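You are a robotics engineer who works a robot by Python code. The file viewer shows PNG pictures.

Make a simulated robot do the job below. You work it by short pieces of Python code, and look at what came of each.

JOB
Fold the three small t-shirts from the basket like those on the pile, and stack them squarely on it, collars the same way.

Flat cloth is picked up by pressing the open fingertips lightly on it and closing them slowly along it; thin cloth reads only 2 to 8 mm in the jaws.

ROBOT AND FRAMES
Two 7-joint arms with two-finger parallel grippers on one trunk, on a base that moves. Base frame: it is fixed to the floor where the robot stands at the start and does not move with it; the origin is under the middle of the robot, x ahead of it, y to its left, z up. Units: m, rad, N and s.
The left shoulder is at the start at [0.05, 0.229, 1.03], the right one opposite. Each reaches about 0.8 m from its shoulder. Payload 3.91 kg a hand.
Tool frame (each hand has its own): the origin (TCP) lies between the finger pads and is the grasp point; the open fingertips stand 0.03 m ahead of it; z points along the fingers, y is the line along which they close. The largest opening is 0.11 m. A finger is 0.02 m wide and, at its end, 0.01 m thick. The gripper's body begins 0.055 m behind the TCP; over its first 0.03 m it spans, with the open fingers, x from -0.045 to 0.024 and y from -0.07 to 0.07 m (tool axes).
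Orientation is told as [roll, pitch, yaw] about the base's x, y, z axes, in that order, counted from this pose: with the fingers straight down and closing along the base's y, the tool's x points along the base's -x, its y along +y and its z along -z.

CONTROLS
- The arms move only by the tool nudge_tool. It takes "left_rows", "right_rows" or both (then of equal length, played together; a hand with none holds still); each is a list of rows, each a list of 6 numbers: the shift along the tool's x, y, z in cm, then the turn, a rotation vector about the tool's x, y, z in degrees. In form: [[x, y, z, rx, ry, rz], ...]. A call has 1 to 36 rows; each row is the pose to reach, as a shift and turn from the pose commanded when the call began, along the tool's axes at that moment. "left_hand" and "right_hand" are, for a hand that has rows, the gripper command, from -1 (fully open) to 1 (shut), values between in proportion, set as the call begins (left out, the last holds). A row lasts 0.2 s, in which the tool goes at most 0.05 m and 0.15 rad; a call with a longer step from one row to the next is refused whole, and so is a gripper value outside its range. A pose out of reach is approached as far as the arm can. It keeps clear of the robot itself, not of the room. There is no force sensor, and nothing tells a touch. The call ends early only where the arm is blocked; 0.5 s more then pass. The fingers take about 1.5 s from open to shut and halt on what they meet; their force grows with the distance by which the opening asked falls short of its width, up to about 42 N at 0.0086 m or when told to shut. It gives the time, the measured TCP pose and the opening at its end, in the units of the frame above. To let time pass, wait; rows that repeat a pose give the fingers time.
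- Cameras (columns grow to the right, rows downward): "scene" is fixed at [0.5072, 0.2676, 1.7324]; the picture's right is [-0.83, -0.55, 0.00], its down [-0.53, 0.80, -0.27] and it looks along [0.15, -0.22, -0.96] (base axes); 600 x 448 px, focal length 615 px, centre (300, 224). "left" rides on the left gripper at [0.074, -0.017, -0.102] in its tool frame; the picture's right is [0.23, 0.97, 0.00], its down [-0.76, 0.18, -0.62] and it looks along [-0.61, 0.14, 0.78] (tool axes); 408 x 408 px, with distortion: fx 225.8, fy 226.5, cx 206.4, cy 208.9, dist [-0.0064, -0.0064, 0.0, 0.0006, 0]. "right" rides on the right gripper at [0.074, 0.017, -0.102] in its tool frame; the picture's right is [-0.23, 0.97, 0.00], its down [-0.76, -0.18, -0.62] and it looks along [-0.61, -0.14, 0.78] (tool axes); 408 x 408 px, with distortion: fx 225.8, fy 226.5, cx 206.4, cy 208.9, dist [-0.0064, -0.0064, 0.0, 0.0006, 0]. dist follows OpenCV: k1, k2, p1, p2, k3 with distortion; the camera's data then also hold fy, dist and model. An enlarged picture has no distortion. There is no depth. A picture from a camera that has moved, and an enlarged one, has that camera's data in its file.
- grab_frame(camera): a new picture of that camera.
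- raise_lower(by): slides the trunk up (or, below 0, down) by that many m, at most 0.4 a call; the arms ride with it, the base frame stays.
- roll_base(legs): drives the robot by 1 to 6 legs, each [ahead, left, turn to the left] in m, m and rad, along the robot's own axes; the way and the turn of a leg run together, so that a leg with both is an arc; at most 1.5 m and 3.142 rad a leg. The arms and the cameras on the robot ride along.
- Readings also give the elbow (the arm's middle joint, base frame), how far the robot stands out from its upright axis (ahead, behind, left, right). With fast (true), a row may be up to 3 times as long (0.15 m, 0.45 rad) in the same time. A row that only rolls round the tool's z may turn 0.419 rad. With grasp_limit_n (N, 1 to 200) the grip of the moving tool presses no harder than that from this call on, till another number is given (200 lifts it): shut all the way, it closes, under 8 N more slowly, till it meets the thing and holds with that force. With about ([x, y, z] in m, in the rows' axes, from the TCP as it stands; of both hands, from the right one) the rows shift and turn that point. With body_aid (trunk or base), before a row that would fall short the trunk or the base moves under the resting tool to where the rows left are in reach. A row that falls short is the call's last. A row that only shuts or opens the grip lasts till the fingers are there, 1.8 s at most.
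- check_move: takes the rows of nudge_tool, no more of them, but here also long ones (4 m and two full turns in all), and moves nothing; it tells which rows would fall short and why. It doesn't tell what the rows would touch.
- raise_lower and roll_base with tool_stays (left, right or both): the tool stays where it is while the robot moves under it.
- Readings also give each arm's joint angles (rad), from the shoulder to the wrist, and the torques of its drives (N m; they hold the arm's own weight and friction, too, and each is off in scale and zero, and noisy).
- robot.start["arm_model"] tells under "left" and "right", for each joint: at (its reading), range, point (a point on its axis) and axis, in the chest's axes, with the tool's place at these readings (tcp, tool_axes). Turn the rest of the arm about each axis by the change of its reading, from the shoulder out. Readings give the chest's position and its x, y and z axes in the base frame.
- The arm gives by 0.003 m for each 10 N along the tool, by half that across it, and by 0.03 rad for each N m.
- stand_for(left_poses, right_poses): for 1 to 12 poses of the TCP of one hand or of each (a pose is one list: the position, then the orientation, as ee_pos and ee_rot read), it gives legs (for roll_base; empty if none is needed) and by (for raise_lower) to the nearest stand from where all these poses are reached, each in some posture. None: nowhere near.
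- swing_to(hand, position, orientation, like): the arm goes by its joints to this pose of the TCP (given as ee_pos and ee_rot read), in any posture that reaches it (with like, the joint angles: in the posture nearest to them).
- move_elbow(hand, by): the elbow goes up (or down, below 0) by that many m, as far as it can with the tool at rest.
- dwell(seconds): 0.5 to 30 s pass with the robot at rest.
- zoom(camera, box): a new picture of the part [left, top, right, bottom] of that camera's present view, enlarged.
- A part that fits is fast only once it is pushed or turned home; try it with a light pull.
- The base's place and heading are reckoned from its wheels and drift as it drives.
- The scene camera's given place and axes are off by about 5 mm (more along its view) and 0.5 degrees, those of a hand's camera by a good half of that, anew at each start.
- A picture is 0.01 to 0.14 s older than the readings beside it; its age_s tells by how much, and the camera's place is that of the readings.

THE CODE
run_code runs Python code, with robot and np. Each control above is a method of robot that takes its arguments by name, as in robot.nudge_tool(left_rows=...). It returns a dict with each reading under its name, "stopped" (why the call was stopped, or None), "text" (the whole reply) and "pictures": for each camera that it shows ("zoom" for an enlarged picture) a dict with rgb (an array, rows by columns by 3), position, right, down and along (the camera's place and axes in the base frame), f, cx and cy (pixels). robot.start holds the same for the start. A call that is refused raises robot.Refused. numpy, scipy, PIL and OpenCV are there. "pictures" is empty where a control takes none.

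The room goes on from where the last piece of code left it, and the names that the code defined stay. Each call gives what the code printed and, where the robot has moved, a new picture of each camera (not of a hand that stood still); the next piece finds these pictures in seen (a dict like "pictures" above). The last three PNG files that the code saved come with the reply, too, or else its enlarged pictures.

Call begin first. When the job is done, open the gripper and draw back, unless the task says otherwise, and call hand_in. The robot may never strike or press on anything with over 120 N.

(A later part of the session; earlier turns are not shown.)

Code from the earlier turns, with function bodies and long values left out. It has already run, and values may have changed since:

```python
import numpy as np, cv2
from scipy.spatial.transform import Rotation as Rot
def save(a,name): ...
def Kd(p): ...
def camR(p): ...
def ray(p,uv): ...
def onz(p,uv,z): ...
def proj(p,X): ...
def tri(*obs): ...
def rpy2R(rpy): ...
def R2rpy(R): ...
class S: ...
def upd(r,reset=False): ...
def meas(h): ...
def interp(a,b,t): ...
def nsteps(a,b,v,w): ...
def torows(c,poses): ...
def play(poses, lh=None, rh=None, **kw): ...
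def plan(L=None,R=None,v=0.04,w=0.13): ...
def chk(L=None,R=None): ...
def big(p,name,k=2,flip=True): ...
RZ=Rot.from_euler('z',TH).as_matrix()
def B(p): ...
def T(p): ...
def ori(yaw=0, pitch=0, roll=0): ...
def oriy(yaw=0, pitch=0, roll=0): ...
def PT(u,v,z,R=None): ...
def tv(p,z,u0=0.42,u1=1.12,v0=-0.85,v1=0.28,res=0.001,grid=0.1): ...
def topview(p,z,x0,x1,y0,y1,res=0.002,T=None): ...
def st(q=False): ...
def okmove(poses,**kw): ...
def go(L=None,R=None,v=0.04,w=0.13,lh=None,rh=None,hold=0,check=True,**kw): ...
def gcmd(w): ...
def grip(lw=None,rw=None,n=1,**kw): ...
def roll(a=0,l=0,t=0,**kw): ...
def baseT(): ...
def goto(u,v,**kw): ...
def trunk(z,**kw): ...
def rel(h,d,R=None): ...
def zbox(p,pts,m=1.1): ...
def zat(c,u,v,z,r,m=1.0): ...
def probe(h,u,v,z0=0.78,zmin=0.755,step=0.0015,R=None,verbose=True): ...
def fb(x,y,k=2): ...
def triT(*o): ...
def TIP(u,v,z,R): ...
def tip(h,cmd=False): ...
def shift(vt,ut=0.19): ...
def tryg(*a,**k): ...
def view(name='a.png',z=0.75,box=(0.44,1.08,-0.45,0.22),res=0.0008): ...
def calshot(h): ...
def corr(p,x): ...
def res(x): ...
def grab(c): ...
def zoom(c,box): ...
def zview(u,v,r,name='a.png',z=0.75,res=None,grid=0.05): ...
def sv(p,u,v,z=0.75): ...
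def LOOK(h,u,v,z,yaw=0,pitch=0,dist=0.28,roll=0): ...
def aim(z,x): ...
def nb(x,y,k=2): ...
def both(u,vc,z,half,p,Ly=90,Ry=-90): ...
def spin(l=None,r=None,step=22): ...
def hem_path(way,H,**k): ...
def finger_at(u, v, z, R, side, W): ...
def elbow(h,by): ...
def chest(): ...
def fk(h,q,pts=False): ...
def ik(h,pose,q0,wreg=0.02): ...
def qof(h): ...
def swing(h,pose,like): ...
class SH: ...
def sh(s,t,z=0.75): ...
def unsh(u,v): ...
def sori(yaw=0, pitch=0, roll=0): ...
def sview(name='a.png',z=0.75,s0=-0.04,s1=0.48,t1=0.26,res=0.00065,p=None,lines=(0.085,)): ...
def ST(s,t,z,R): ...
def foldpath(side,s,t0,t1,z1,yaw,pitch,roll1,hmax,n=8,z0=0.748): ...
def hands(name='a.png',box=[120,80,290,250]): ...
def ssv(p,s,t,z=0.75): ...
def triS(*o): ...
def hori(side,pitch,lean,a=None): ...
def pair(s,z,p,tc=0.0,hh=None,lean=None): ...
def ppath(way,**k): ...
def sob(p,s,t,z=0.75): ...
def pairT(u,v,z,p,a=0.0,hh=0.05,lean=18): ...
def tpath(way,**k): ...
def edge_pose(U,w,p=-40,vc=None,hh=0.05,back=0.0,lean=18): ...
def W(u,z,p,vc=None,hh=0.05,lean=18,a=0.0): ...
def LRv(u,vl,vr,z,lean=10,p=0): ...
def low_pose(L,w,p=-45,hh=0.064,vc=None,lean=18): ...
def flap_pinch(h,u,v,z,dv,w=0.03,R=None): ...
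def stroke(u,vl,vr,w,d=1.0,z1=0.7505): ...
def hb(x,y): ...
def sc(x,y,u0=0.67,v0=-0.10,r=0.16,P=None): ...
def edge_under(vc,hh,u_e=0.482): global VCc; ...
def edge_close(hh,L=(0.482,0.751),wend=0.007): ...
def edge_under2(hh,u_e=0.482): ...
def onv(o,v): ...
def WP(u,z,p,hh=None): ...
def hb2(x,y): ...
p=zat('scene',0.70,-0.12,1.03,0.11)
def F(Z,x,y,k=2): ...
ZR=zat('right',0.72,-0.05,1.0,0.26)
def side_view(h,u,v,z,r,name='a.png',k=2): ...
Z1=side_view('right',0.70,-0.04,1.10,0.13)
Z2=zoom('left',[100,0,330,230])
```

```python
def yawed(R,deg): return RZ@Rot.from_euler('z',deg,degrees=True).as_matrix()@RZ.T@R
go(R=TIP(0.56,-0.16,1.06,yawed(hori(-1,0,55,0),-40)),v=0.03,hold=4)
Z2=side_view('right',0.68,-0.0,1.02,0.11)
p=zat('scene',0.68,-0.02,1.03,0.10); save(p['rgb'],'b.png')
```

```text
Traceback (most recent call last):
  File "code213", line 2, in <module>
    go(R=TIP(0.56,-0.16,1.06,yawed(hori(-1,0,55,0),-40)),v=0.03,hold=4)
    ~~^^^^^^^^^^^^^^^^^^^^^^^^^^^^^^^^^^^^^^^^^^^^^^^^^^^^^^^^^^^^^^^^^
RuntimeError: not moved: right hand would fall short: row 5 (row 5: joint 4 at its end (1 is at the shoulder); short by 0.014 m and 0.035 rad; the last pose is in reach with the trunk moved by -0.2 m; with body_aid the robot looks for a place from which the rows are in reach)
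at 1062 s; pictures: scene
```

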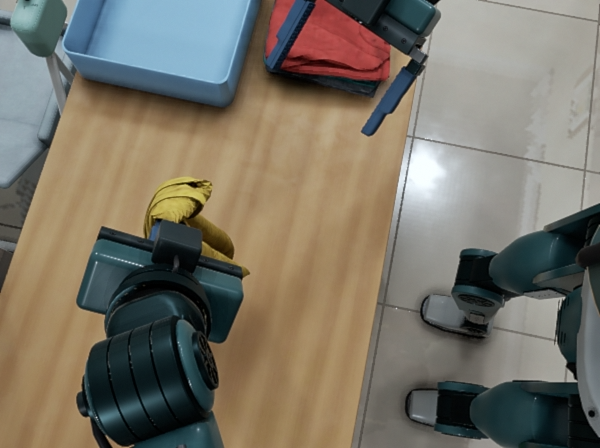

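```python
go(R=TIP(0.62,-0.16,1.03,yawed(hori(-1,0,55,0),-12)),v=0.03,hold=4)
Z2=side_view('right',0.68,-0.0,1.02,0.11)
```

```text
at 1064 s; pictures: scene, right, a.png
```

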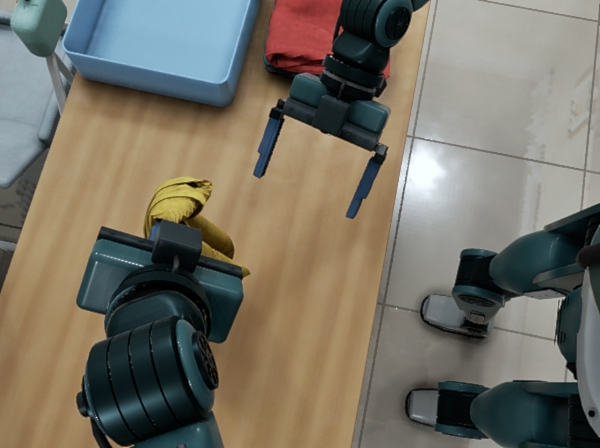

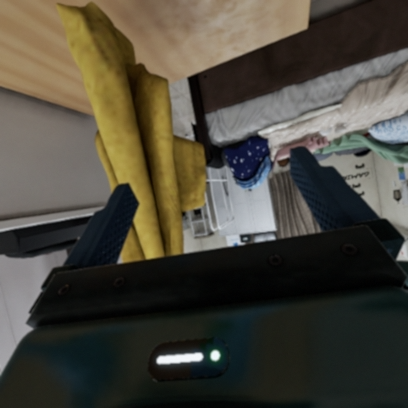

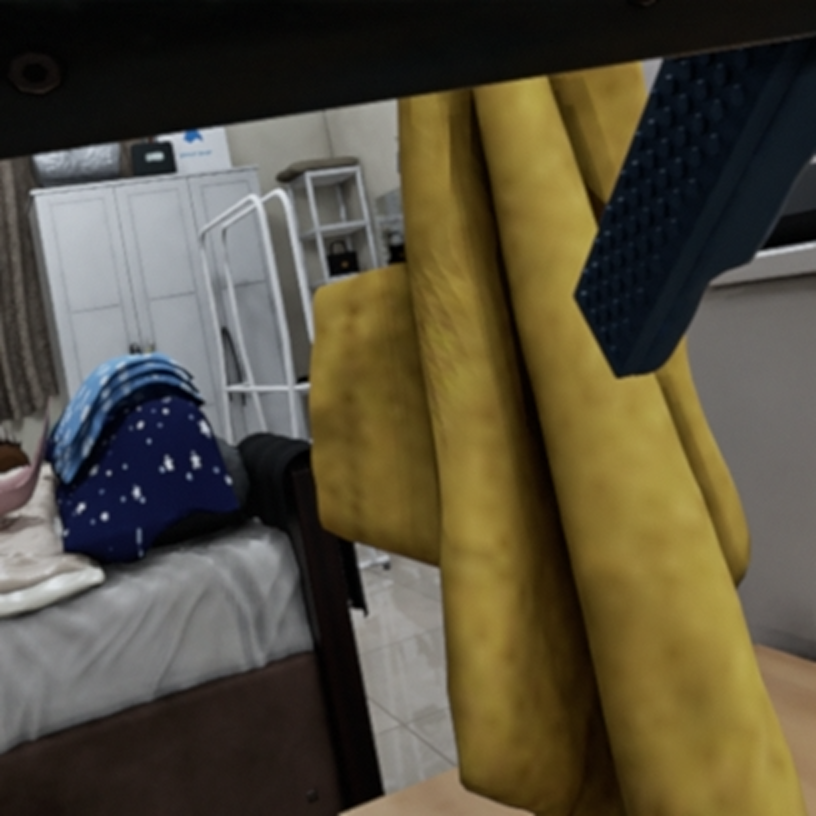

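```python
print(triT(F(Z1,316,601),F(Z2,324,528)),triT(F(Z1,311,416),F(Z2,318,290)))
go(L=[TIP(0.72,-0.05,1.20,ori(-70,-10)),TIP(0.72,-0.05,1.20,ori(-20,-15)),TIP(0.72,-0.05,1.20,ori(25,-15))],R=TIP(0.66,-0.27,1.10,hori(-1,0,55,0)),v=0.03,w=0.08,hold=8)
Z1=side_view('right',0.72,-0.06,1.0,0.19)
```

```text
(array([0.676 , 0.0123, 0.9692]), [0.0012, 0.0012]) (array([0.6861, 0.001 , 1.0548]), [0.0004, 0.0004])
at 1072 s; pictures: scene, right, left, a.png
```

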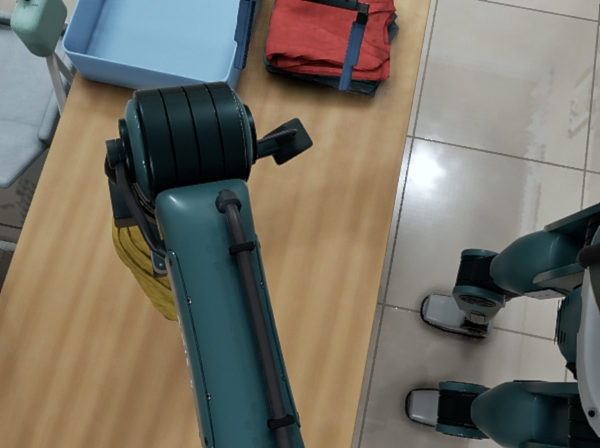

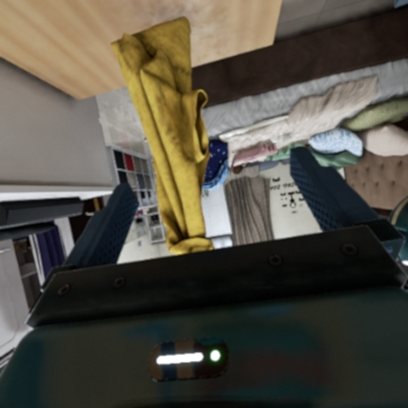

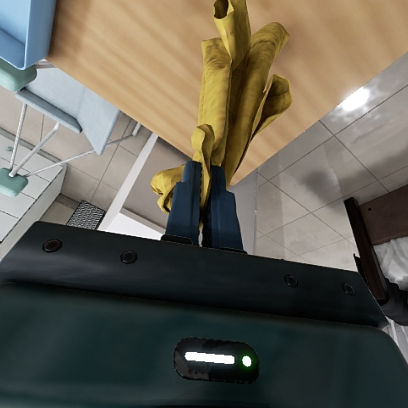

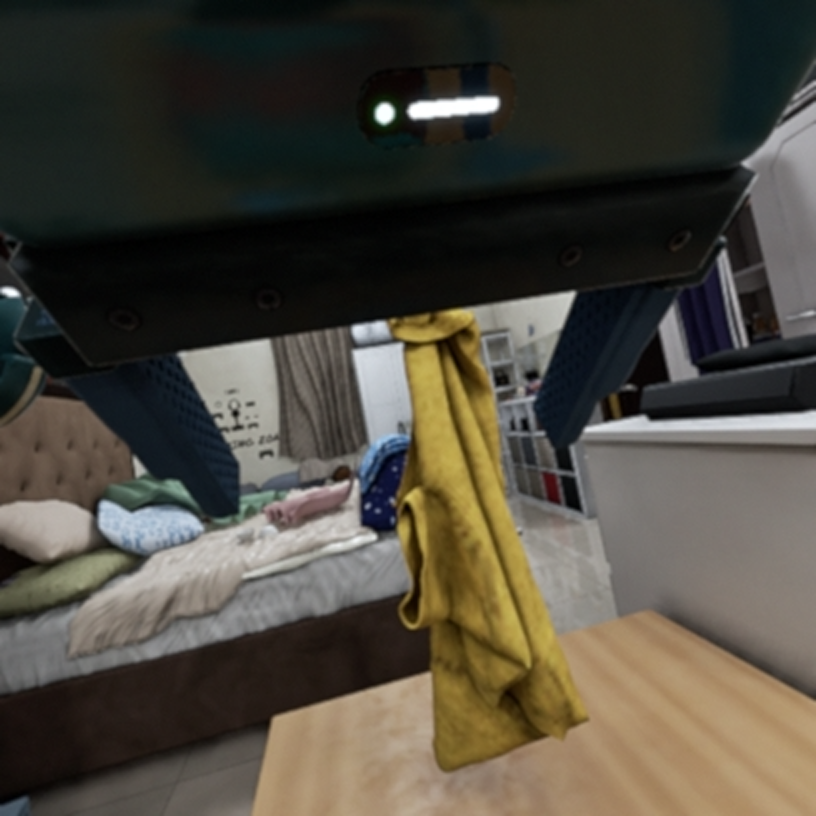

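```python
go(R=TIP(0.58,-0.42,1.0,hori(-1,0,15,0)),L=TIP(0.84,-0.08,1.17,ori(0,-35)),v=0.04)
trunk(1.2,tool_stays='both')
go(L=[TIP(0.82,-0.08,1.10,ori(0,-32)),TIP(0.70,-0.08,0.95,ori(0,-25)),TIP(0.58,-0.08,0.81,ori(0,-15)),TIP(0.55,-0.08,0.785,ori(0,-10))],v=0.045)
go(L=TIP(0.55,-0.08,0.785,ori(0,-10)),lh=gcmd(0.05),hold=3,grasp_limit_n=200)
go(L=[TIP(0.53,-0.08,0.88,ori(0,-5)),TIP(0.56,0.20,0.95,ori(-60,0))],v=0.045)
p=zview(0.72,-0.08,0.24,'c.png',z=0.76)
```

```text
at 1084 s; pictures: scene, right, left, c.png
```

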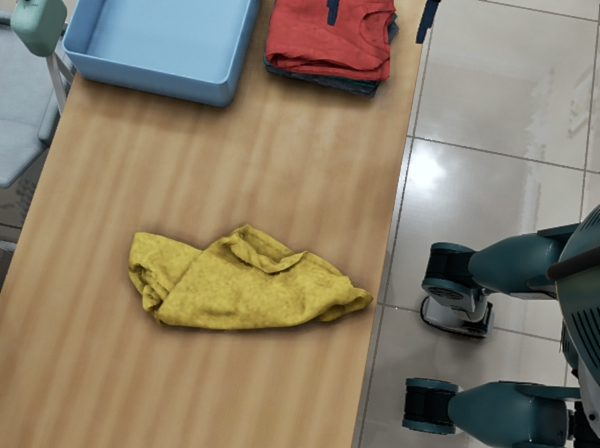

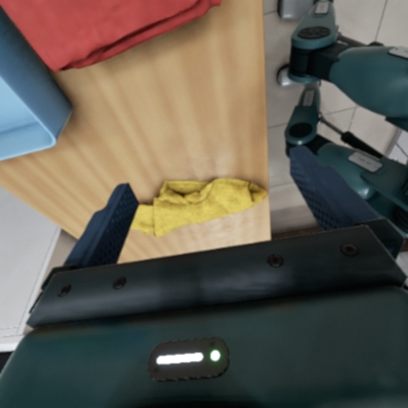

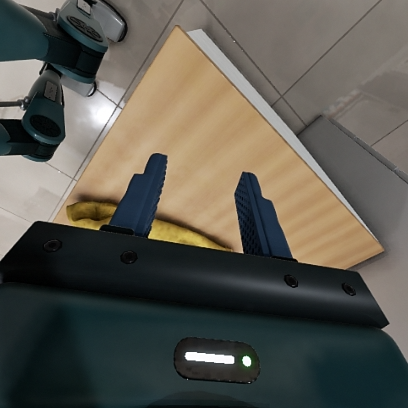

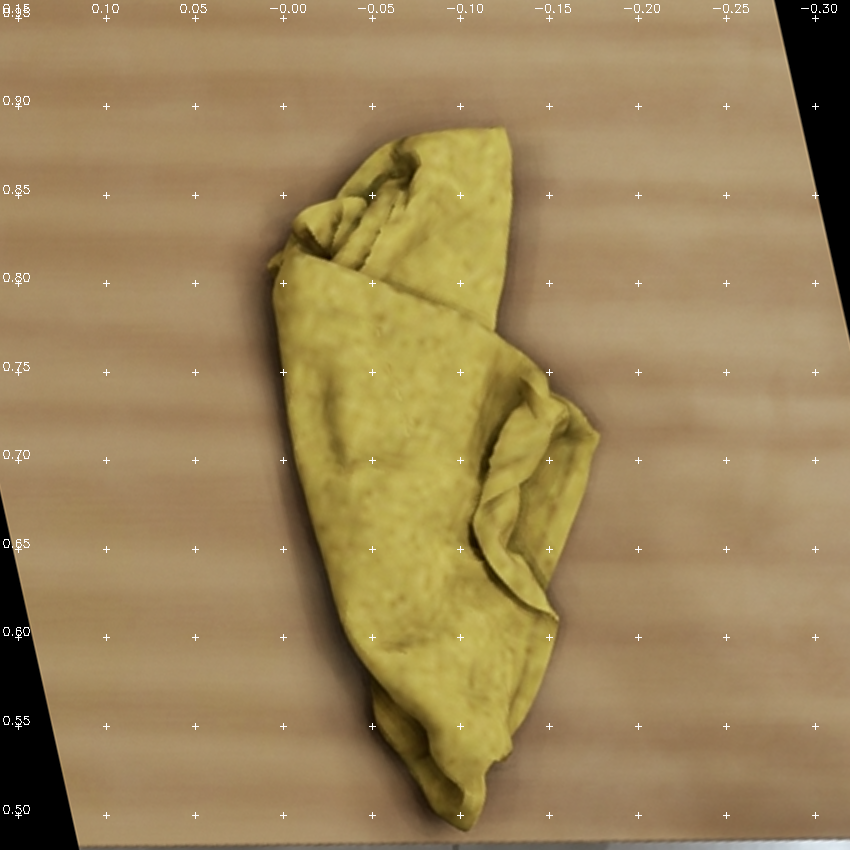

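```python
go(R=TIP(0.66,-0.13,0.86,hori(-1,0,18,0)),v=0.045,hold=2)
Z1=side_view('right',0.65,-0.13,0.76,0.13)
```

```text
at 1086 s; pictures: scene, right, a.png
```

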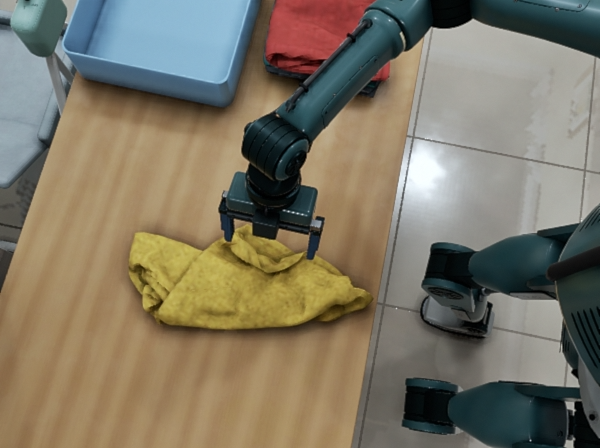

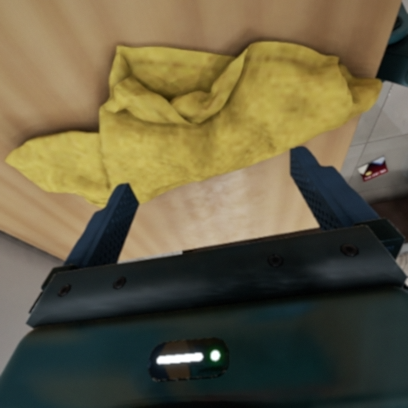

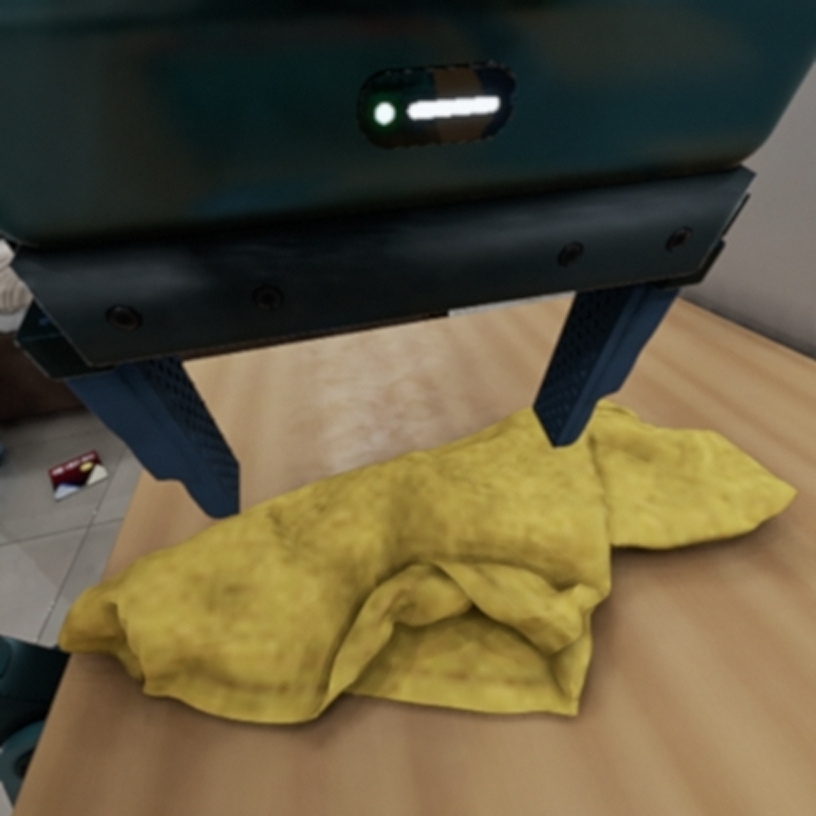

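```python
go(R=TIP(0.58,-0.42,0.98,hori(-1,0,15,0)),v=0.045)
go(L=[TIP(0.62,0.0,0.90,ori(20,0)),TIP(0.725,-0.10,0.83,ori(90,0,0))],v=0.045,w=0.14,lh=-1,hold=2)
Z1=side_view('left',0.72,-0.15,0.76,0.06,'a.png')
go(L=TIP(0.54,-0.06,0.83,ori(90,0,0)),v=0.045,hold=2)
Z2=side_view('left',0.53,-0.11,0.76,0.06,'b.png')
```

```text
at 1095 s; pictures: scene, right, left, a.png, b.png
```

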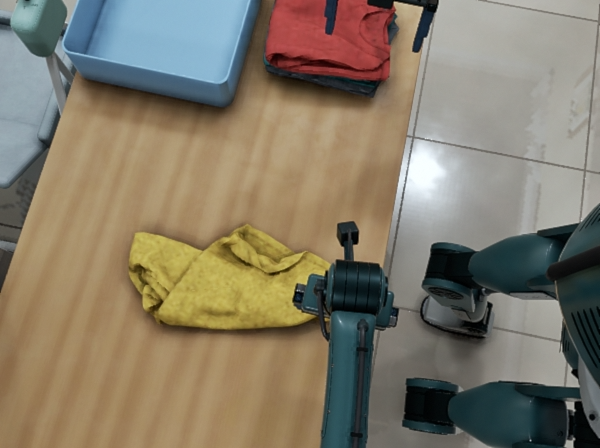

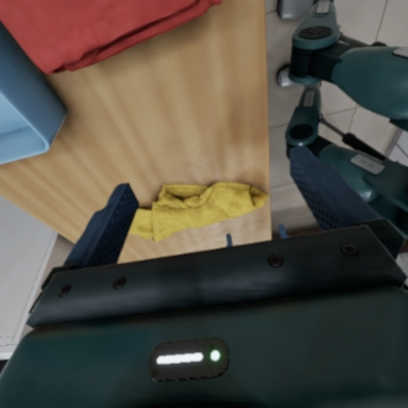

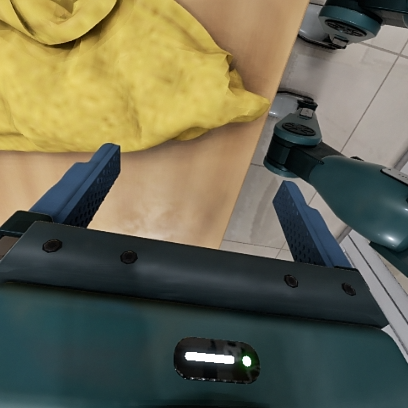

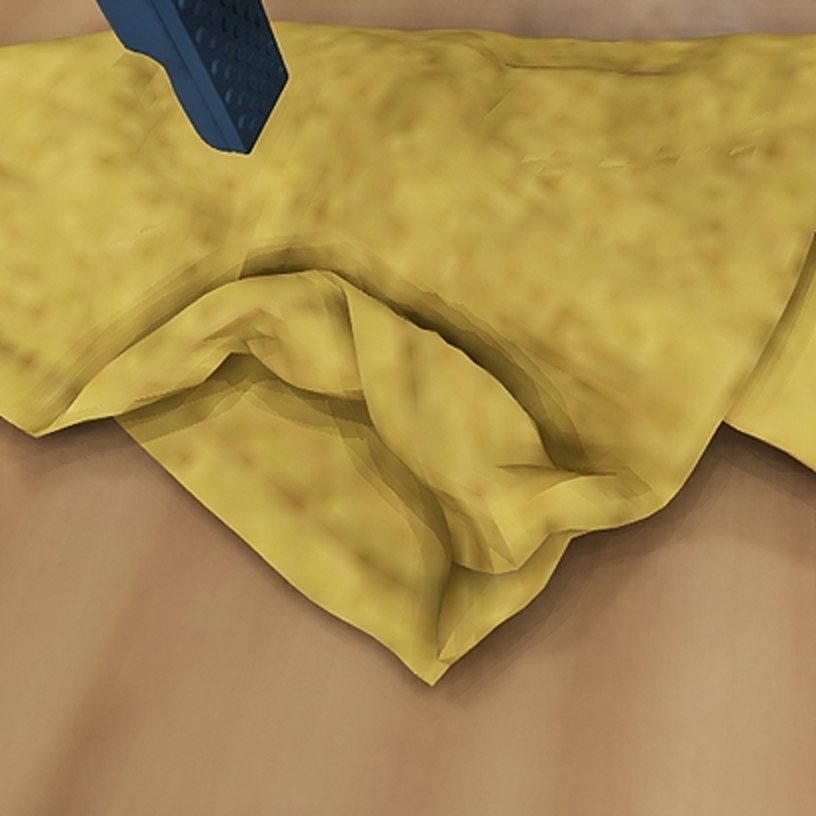

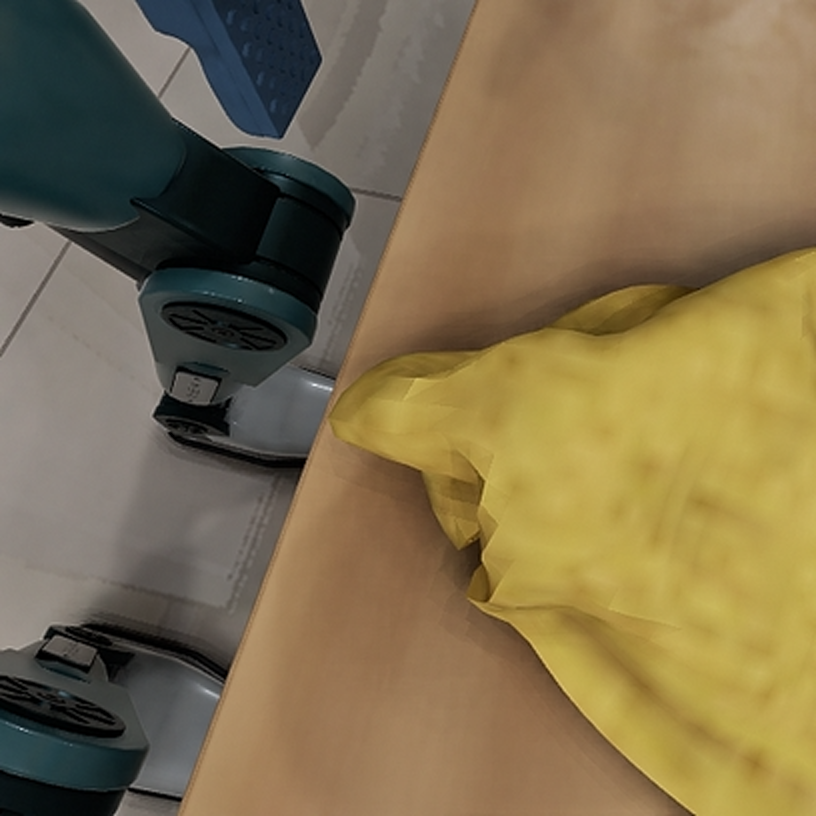

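```python
go(L=[TIP(0.55,0.05,0.92,ori(20,0)),TIP(0.58,0.20,0.98,hori(1,0,15,0))],R=TIP(0.66,-0.25,0.90,ori(150,0)),v=0.045,w=0.14)
trunk(1.12)
Rp=ori(162,0)
go(R=TIP(0.706,-0.164,0.79,Rp),v=0.04,rh=gcmd(0.042),hold=1)
go(R=TIP(0.706,-0.164,0.742,Rp),v=0.012,hold=1)
a=zoom('right',[100,60,320,280])['rgb'].copy()
go(R=TIP(0.708,-0.158,0.742,Rp),v=0.002,rh=1,hold=3,grasp_limit_n=25)
go(R=TIP(0.708,-0.158,0.80,Rp),v=0.02,hold=1)
b=zoom('right',[100,60,320,280])['rgb'].copy(); save(np.hstack([a,b]),'a.png'); print(S.last['right_grip_width'])
```

```text
0.0031
at 1106 s; pictures: scene, right, left, a.png
```

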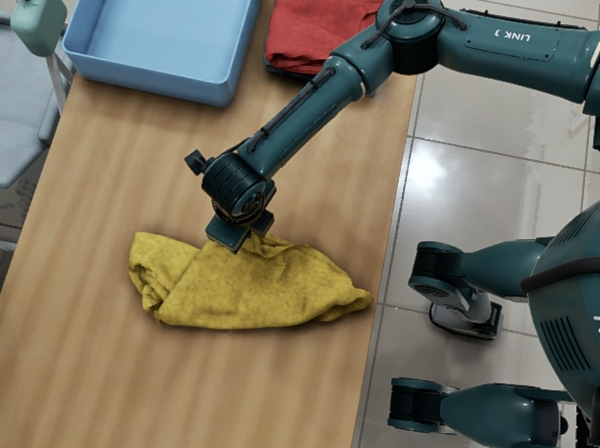

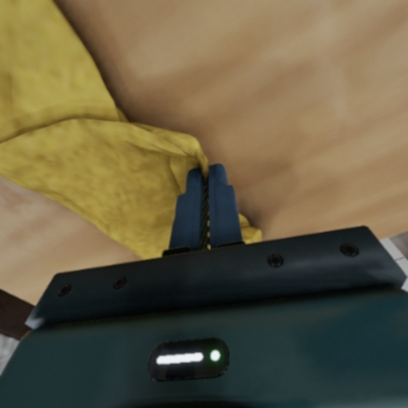

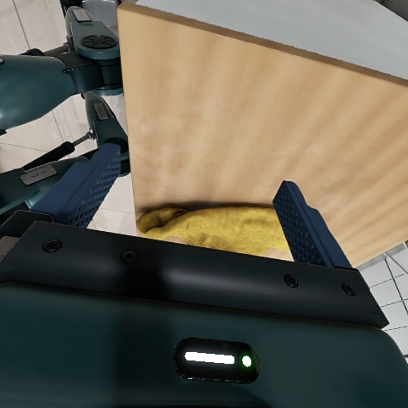

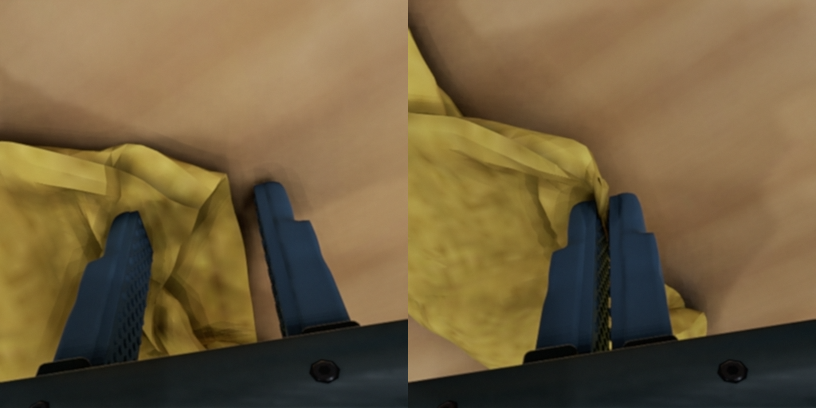

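```python
go(R=TIP(0.71,-0.14,1.0,ori(130,-10)),v=0.04)
trunk(1.28)
go(R=TIP(0.72,-0.16,1.30,hori(-1,-20,10,0)),L=TIP(0.70,0.16,1.17,hori(1,0,55,0)),v=0.04,hold=8)
print(S.last['right_grip_width'])
Z1=side_view('left',0.72,-0.16,1.04,0.23)
```

```text
0.0031
at 1114 s; pictures: scene, right, left, a.png
```

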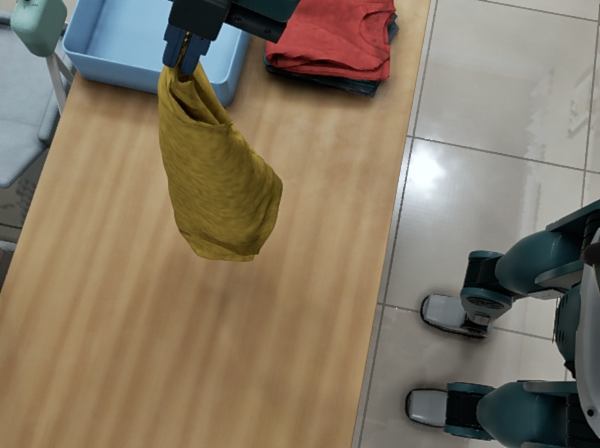

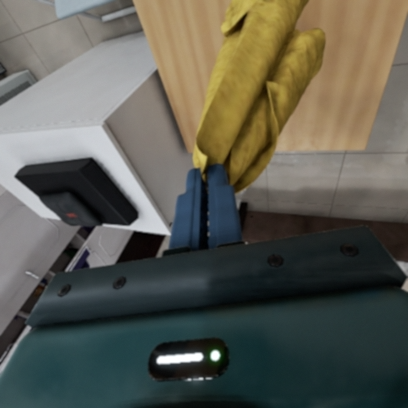

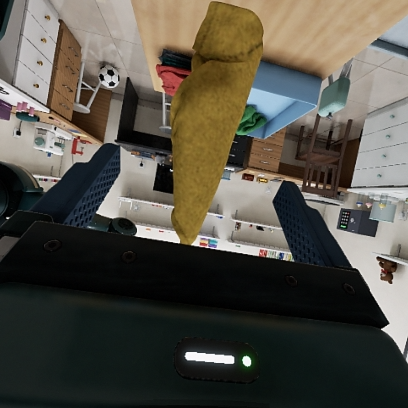

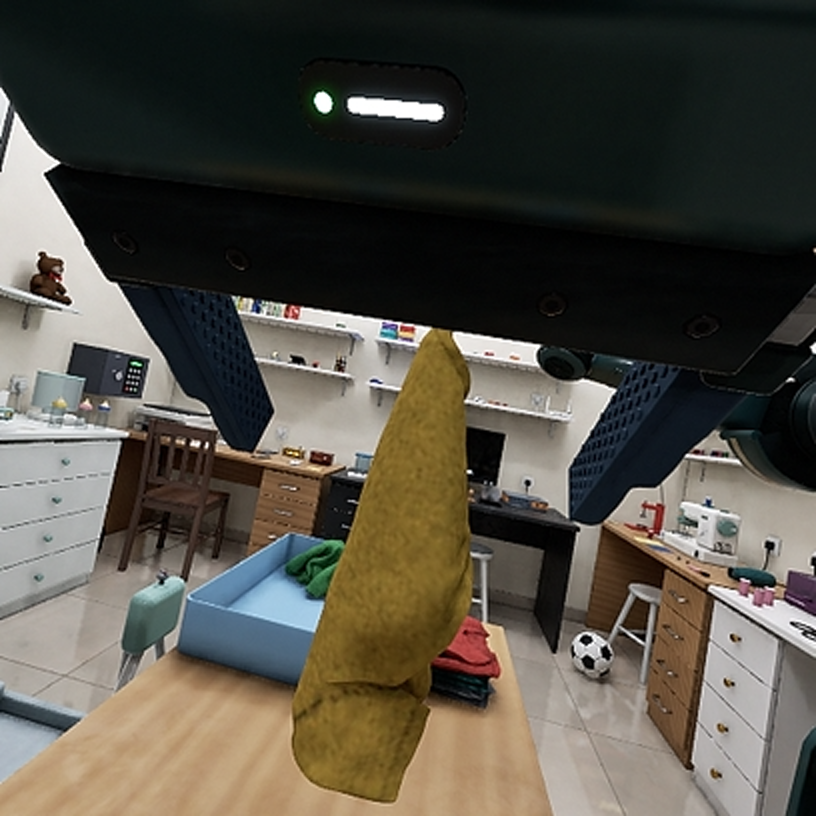

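```python
go(R=[TIP(0.72,-0.16,1.30,ori(45,-20)),TIP(0.72,-0.16,1.30,ori(0,-20)),TIP(0.72,-0.16,1.30,ori(-45,-20))],L=TIP(0.70,0.08,1.15,hori(1,0,55,0)),v=0.04,w=0.08,hold=10)
Z1=side_view('left',0.72,-0.14,1.05,0.17)
p=zat('scene',0.72,-0.14,1.08,0.13); save(p['rgb'],'b.png')
```

```text
at 1124 s; pictures: scene, right, left, a.png, b.png
```

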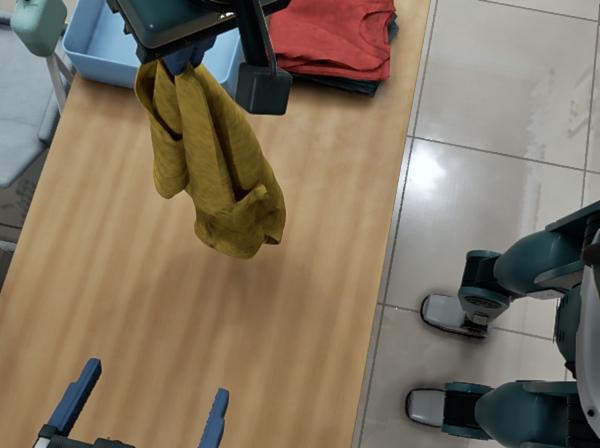

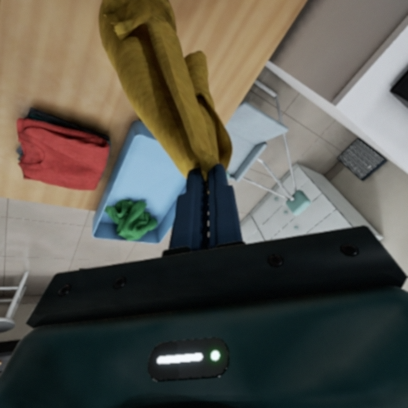

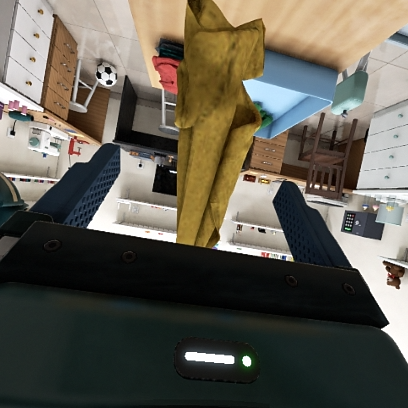

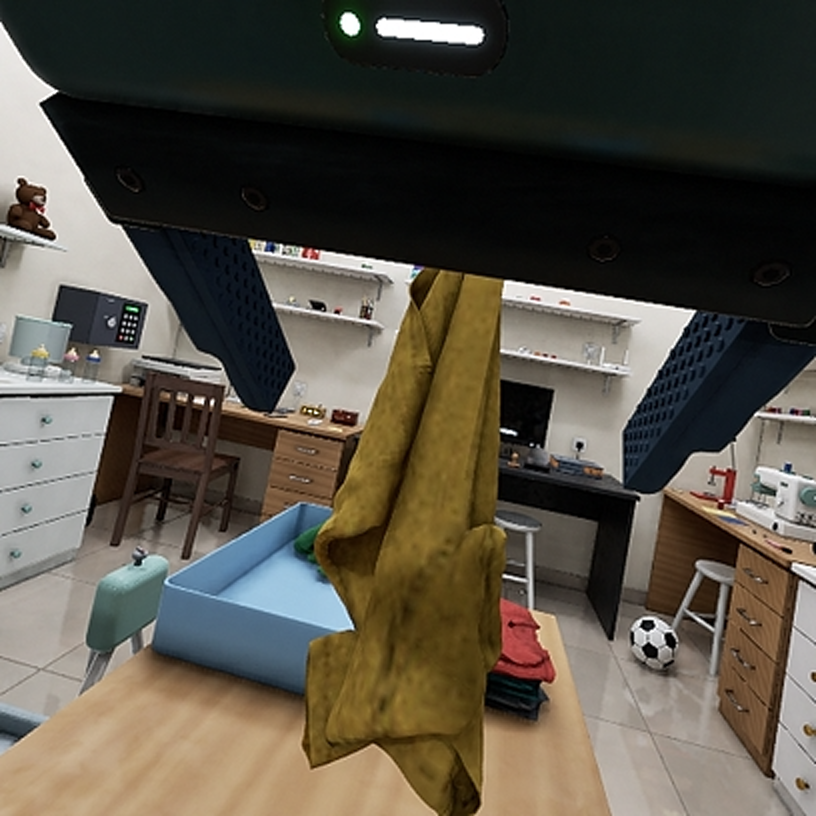

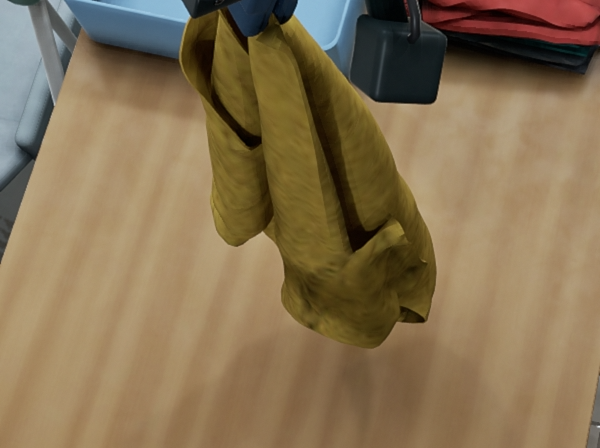

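```python
go(R=[TIP(0.72,-0.16,1.30,ori(-10,-20)),TIP(0.72,-0.16,1.30,ori(20,-20))],L=TIP(0.70,0.02,1.10,hori(1,0,55,0)),v=0.04,w=0.07,hold=10)
Z1=side_view('left',0.72,-0.12,1.07,0.11)
p=zat('scene',0.72,-0.14,1.08,0.13); save(p['rgb'],'b.png')
```

```text
at 1131 s; pictures: scene, right, left, a.png, b.png
```

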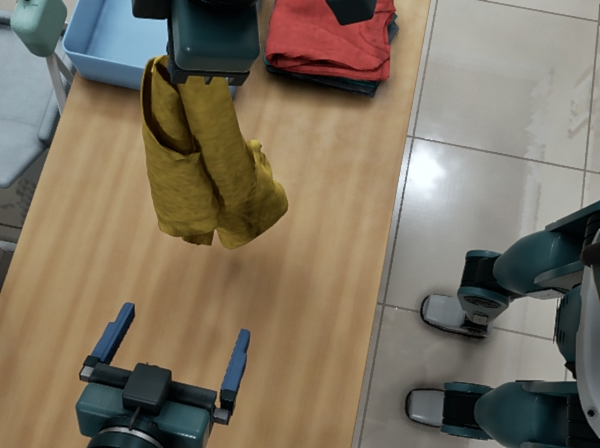

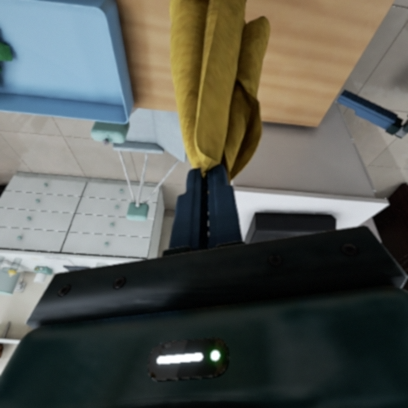

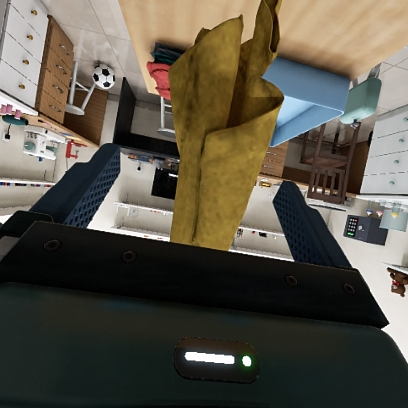

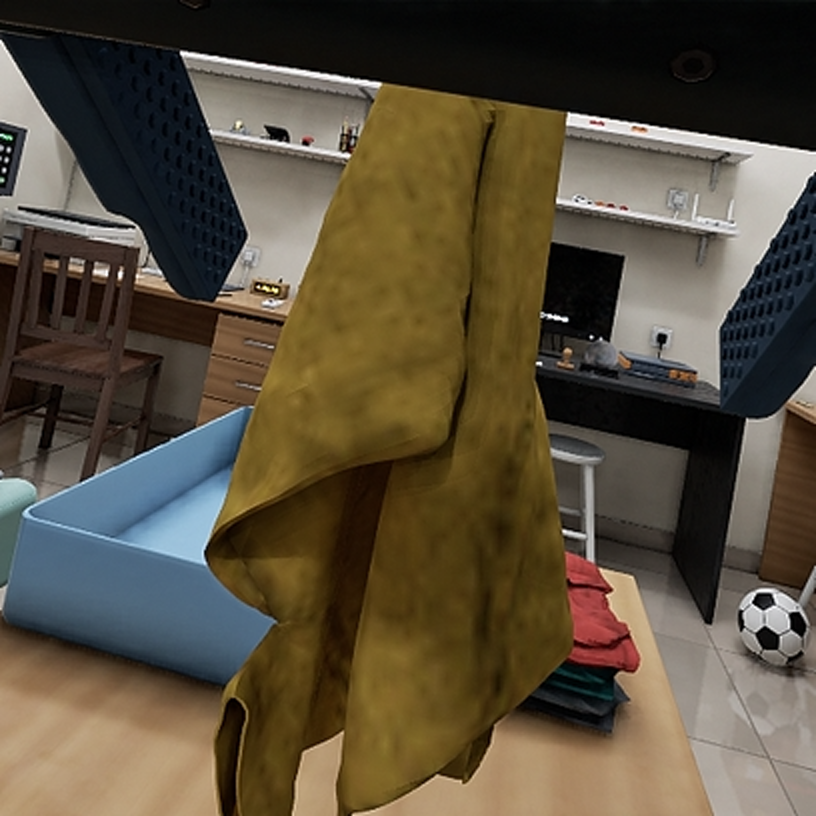

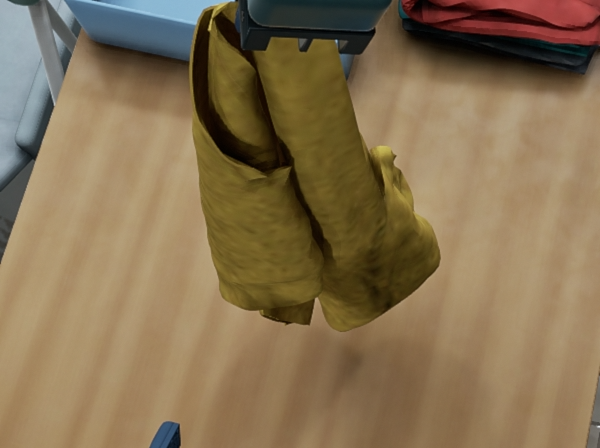

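```python
go(L=TIP(0.76,0.0,1.03,yawed(hori(1,0,70,0),-20)),v=0.04,hold=4)
Z2=side_view('left',0.73,-0.12,1.05,0.09)
```

```text
Traceback (most recent call last):
  File "code223", line 1, in <module>
    go(L=TIP(0.76,0.0,1.03,yawed(hori(1,0,70,0),-20)),v=0.04,hold=4)
    ~~^^^^^^^^^^^^^^^^^^^^^^^^^^^^^^^^^^^^^^^^^^^^^^^^^^^^^^^^^^^^^^
RuntimeError: not moved: left hand would fall short: row 4 (row 4: the arm is stretched; short by 0.009 m and 0.035 rad; the last pose is in reach with the trunk moved by -0.1 m; with body_aid the robot looks for a place from which the rows are in reach)
at 1132 s; pictures: scene
```

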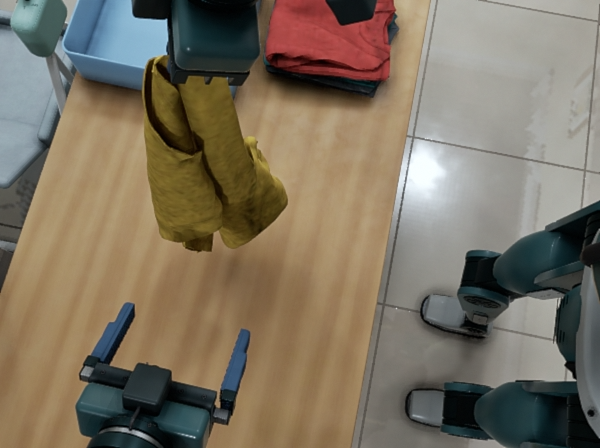

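```python
go(R=TIP(0.68,-0.16,1.37,ori(20,-25)),L=TIP(0.70,0.0,1.09,yawed(hori(1,0,75,0),-10)),v=0.02,hold=12)
Z2=side_view('left',0.69,-0.12,1.12,0.09)
p=zat('scene',0.68,-0.14,1.15,0.10); save(p['rgb'],'b.png')
```

```text
at 1136 s; pictures: scene, right, left, a.png, b.png
```

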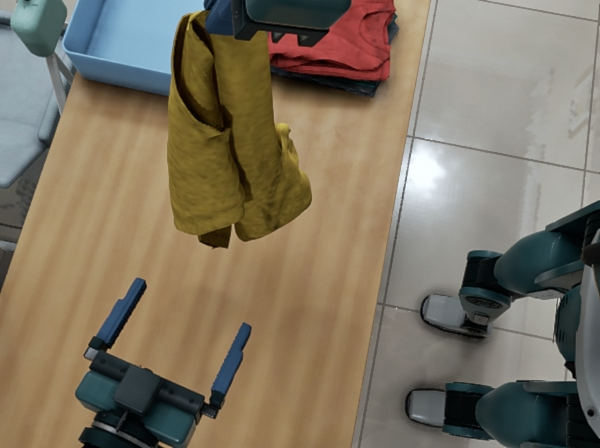

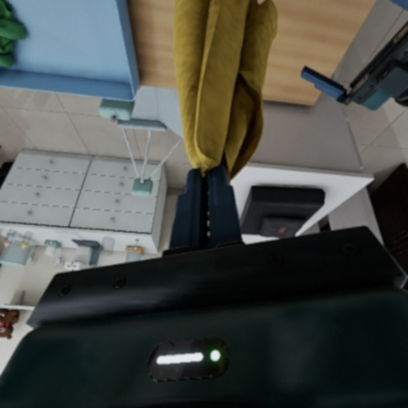

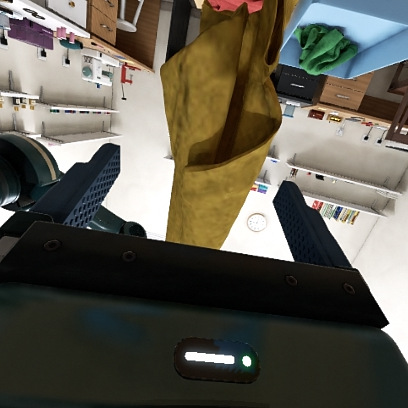

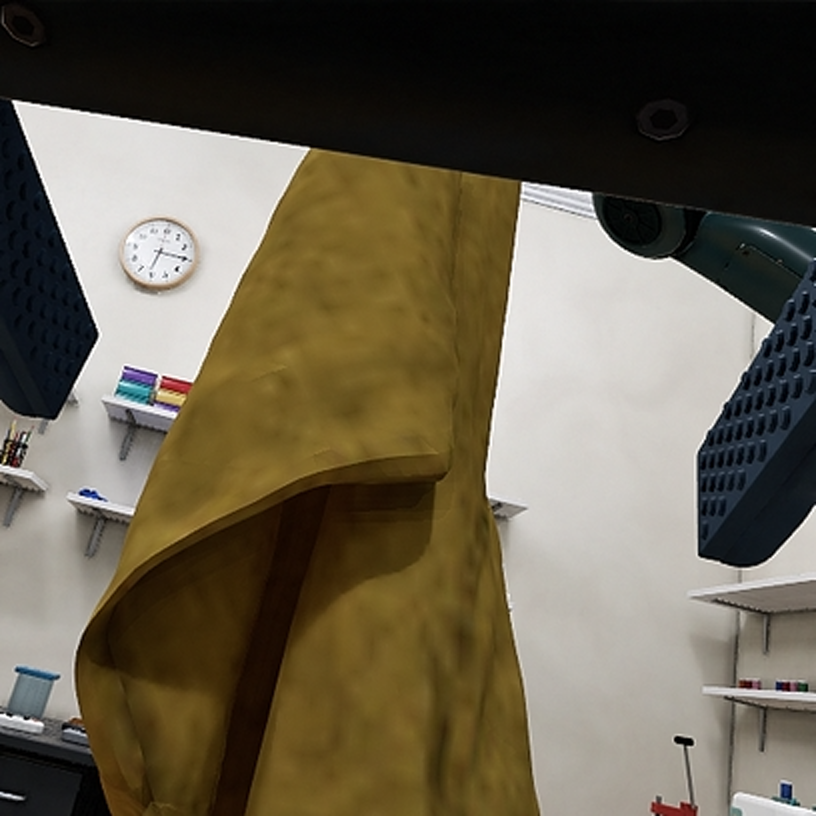

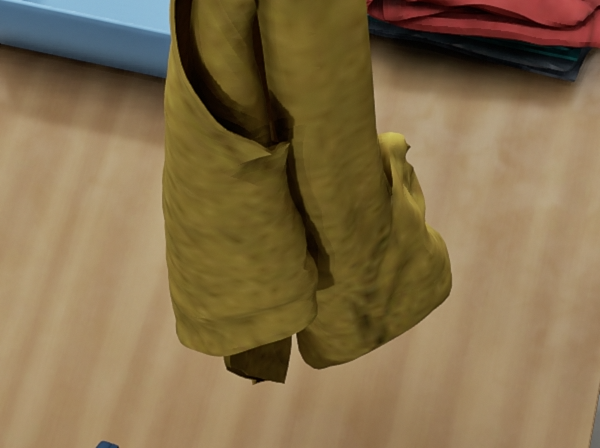

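```python
for nm,a,bs in [('corner',(446,466),[(316,305),(305,328),(318,290)]),('bulge',(80,660),[(178,340),(182,348),(170,280)]),('mid',(300,472),[(250,350),(275,340)]),('top',(460,175),[(291,150),(297,210),(290,180)])]:
    for b in bs: print(nm,b,triT(F(Z2,*a),(p,b)))
print(tip('right'))
```

```text
corner (316, 305) (array([ 0.6678, -0.1024,  1.1175]), [0.0015, 0.0015])
corner (305, 328) (array([ 0.6703, -0.0899,  1.1144]), [0.002, 0.002])
corner (318, 290) (array([ 0.6675, -0.1098,  1.1195]), [0.0024, 0.0024])
bulge (178, 340) (array([ 0.7497, -0.085 ,  1.0463]), [0.0028, 0.0028])
bulge (182, 348) (array([ 0.7476, -0.0808,  1.0462]), [0.0014, 0.0014])
bulge (170, 280) (array([ 0.7597, -0.1193,  1.0461]), [0.007, 0.007])
mid (250, 350) (array([ 0.7036, -0.076 ,  1.0994]), [0.0034, 0.0034])
mid (275, 340) (array([ 0.6978, -0.0841,  1.1001]), [0.0092, 0.0092])
top (291, 150) (array([ 0.677 , -0.136 ,  1.2352]), [0.0014, 0.0014])
top (297, 210) (array([ 0.6749, -0.115 ,  1.221 ]), [0.0031, 0.0031])
top (290, 180) (array([ 0.6768, -0.1252,  1.228 ]), [0.0, 0.0])
[ 0.6808 -0.158   1.3698]
at 1136 s; pictures: none, as the robot has not moved
```

```python
def nrm(x): x=np.array(x,float); return x/np.linalg.norm(x)
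def RT(z,x):
    z=nrm(z); x=np.array(x,float); x=nrm(x-z*(x@z)); return RZ@np.stack([x,np.cross(z,x),z],1)
zd=nrm([0.37,-0.70,0.615]); P=np.array([0.686,-0.099,1.134])
for xd in ([-0.88,-0.47,0],[0.88,0.47,0]):
    R=RT(zd,xd); print(xd); chk([TIP(*(P-0.09*zd),R),TIP(*P,R)],None)
print(np.round(qof('left'),2))
```

```text
[-0.88, -0.47, 0]
every row is in reach
[0.88, 0.47, 0]
left hand would fall short: row 1, 2 (row 1: the arm would meet the robot's body; short by 0.012 m and 0.279 rad; another posture of the arm reaches the last pose; with body_aid the robot looks for a place from which the rows are in reach)
[ 1.07  0.71 -1.12  1.2   2.5  -1.34 -1.56]
at 1136 s; pictures: scene
```

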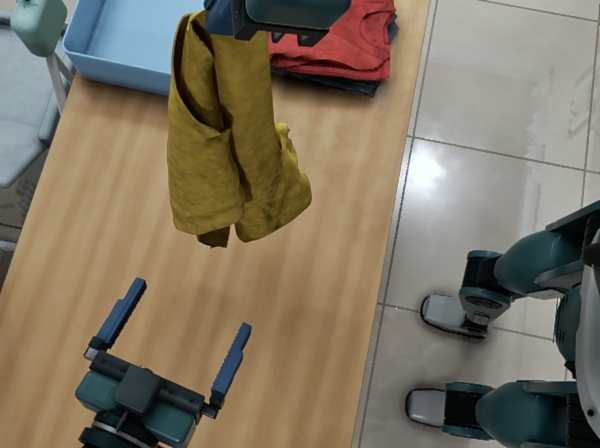

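```python
Rg=RT(zd,[-0.88,-0.47,0])
go(L=[TIP(*(P-0.10*zd),Rg)],v=0.04,w=0.13,lh=gcmd(0.05))
go(L=[TIP(*(P-0.055*zd),Rg)],v=0.02,hold=4)
Z1=zoom('left',[100,80,310,290]); save(cv2.resize(Z1['rgb'],None,fx=2,fy=2,interpolation=cv2.INTER_CUBIC),'a.png')
p=zat('scene',0.68,-0.11,1.13,0.07); save(p['rgb'],'b.png')
print(2*np.array(proj(Z1,B([0.668,-0.10,1.117]))),proj(p,B([0.668,-0.10,1.117])))
```

```text
[[481.7683 193.6986]] [[334.8017 259.3385]]
at 1141 s; pictures: scene, left, a.png, b.png
```

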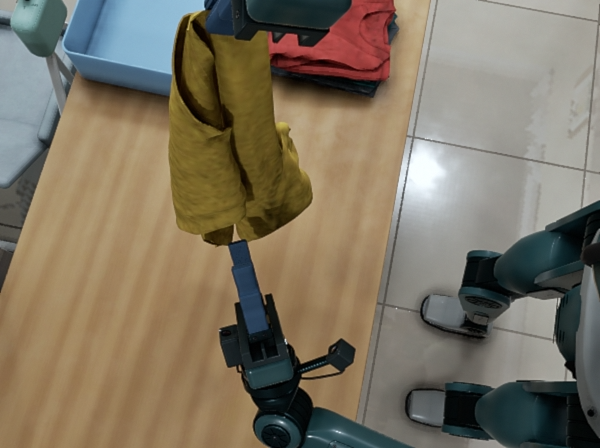

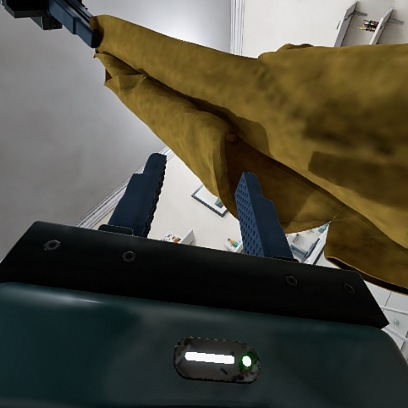

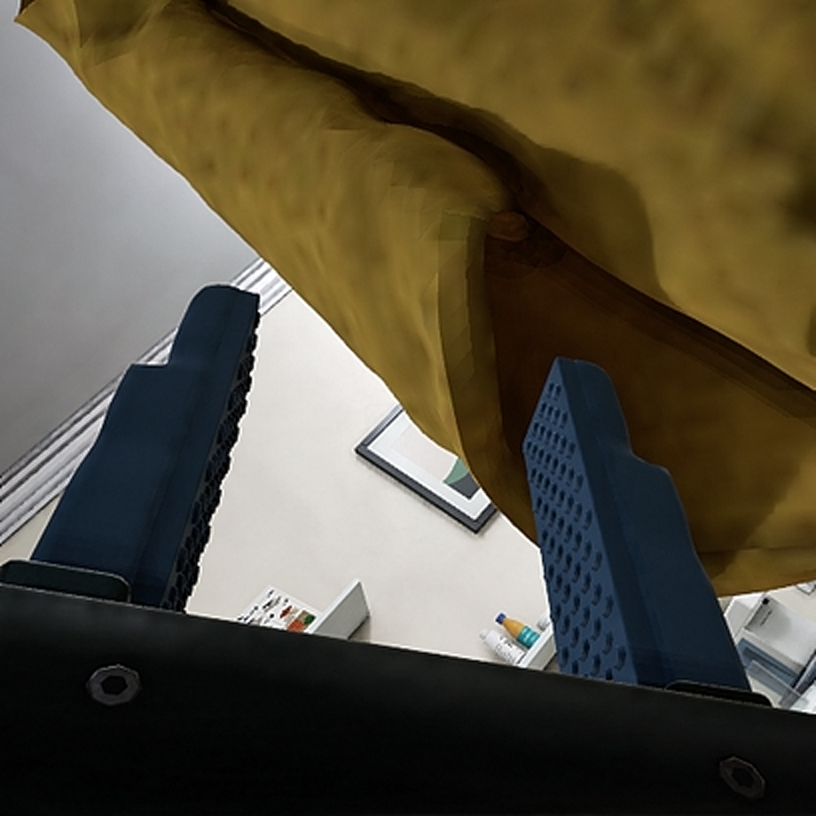

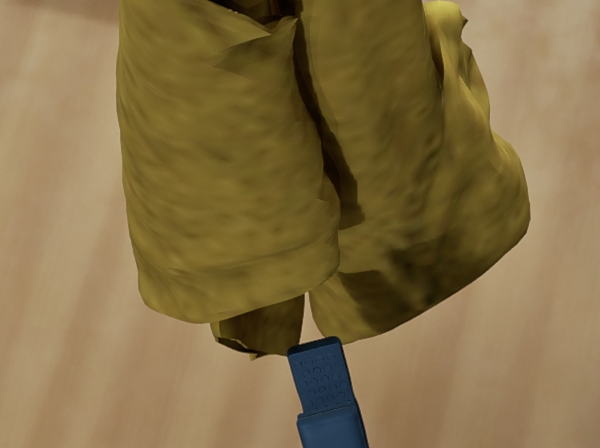

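```python
P2=P+np.array([0.008,0.004,-0.004])
go(L=[TIP(*P2,Rg)],v=0.012,hold=1)
go(L=[TIP(*P2,Rg)],lh=1,hold=4,grasp_limit_n=20)
print(S.last['left_grip_width'])
Rg2=RT([0.3,-0.95,0.0],[-0.95,-0.3,0])
go(L=[TIP(0.70,-0.03,1.16,Rg),TIP(0.71,0.02,1.22,Rg2)],v=0.025,hold=5)
Z1=zoom('left',[60,40,350,330]); save(cv2.resize(Z1['rgb'],None,fx=2,fy=2,interpolation=cv2.INTER_CUBIC),'a.png')
p=zat('scene',0.69,-0.06,1.22,0.13); save(p['rgb'],'b.png')
```

```text
0.0033
at 1150 s; pictures: scene, left, a.png, b.png
```

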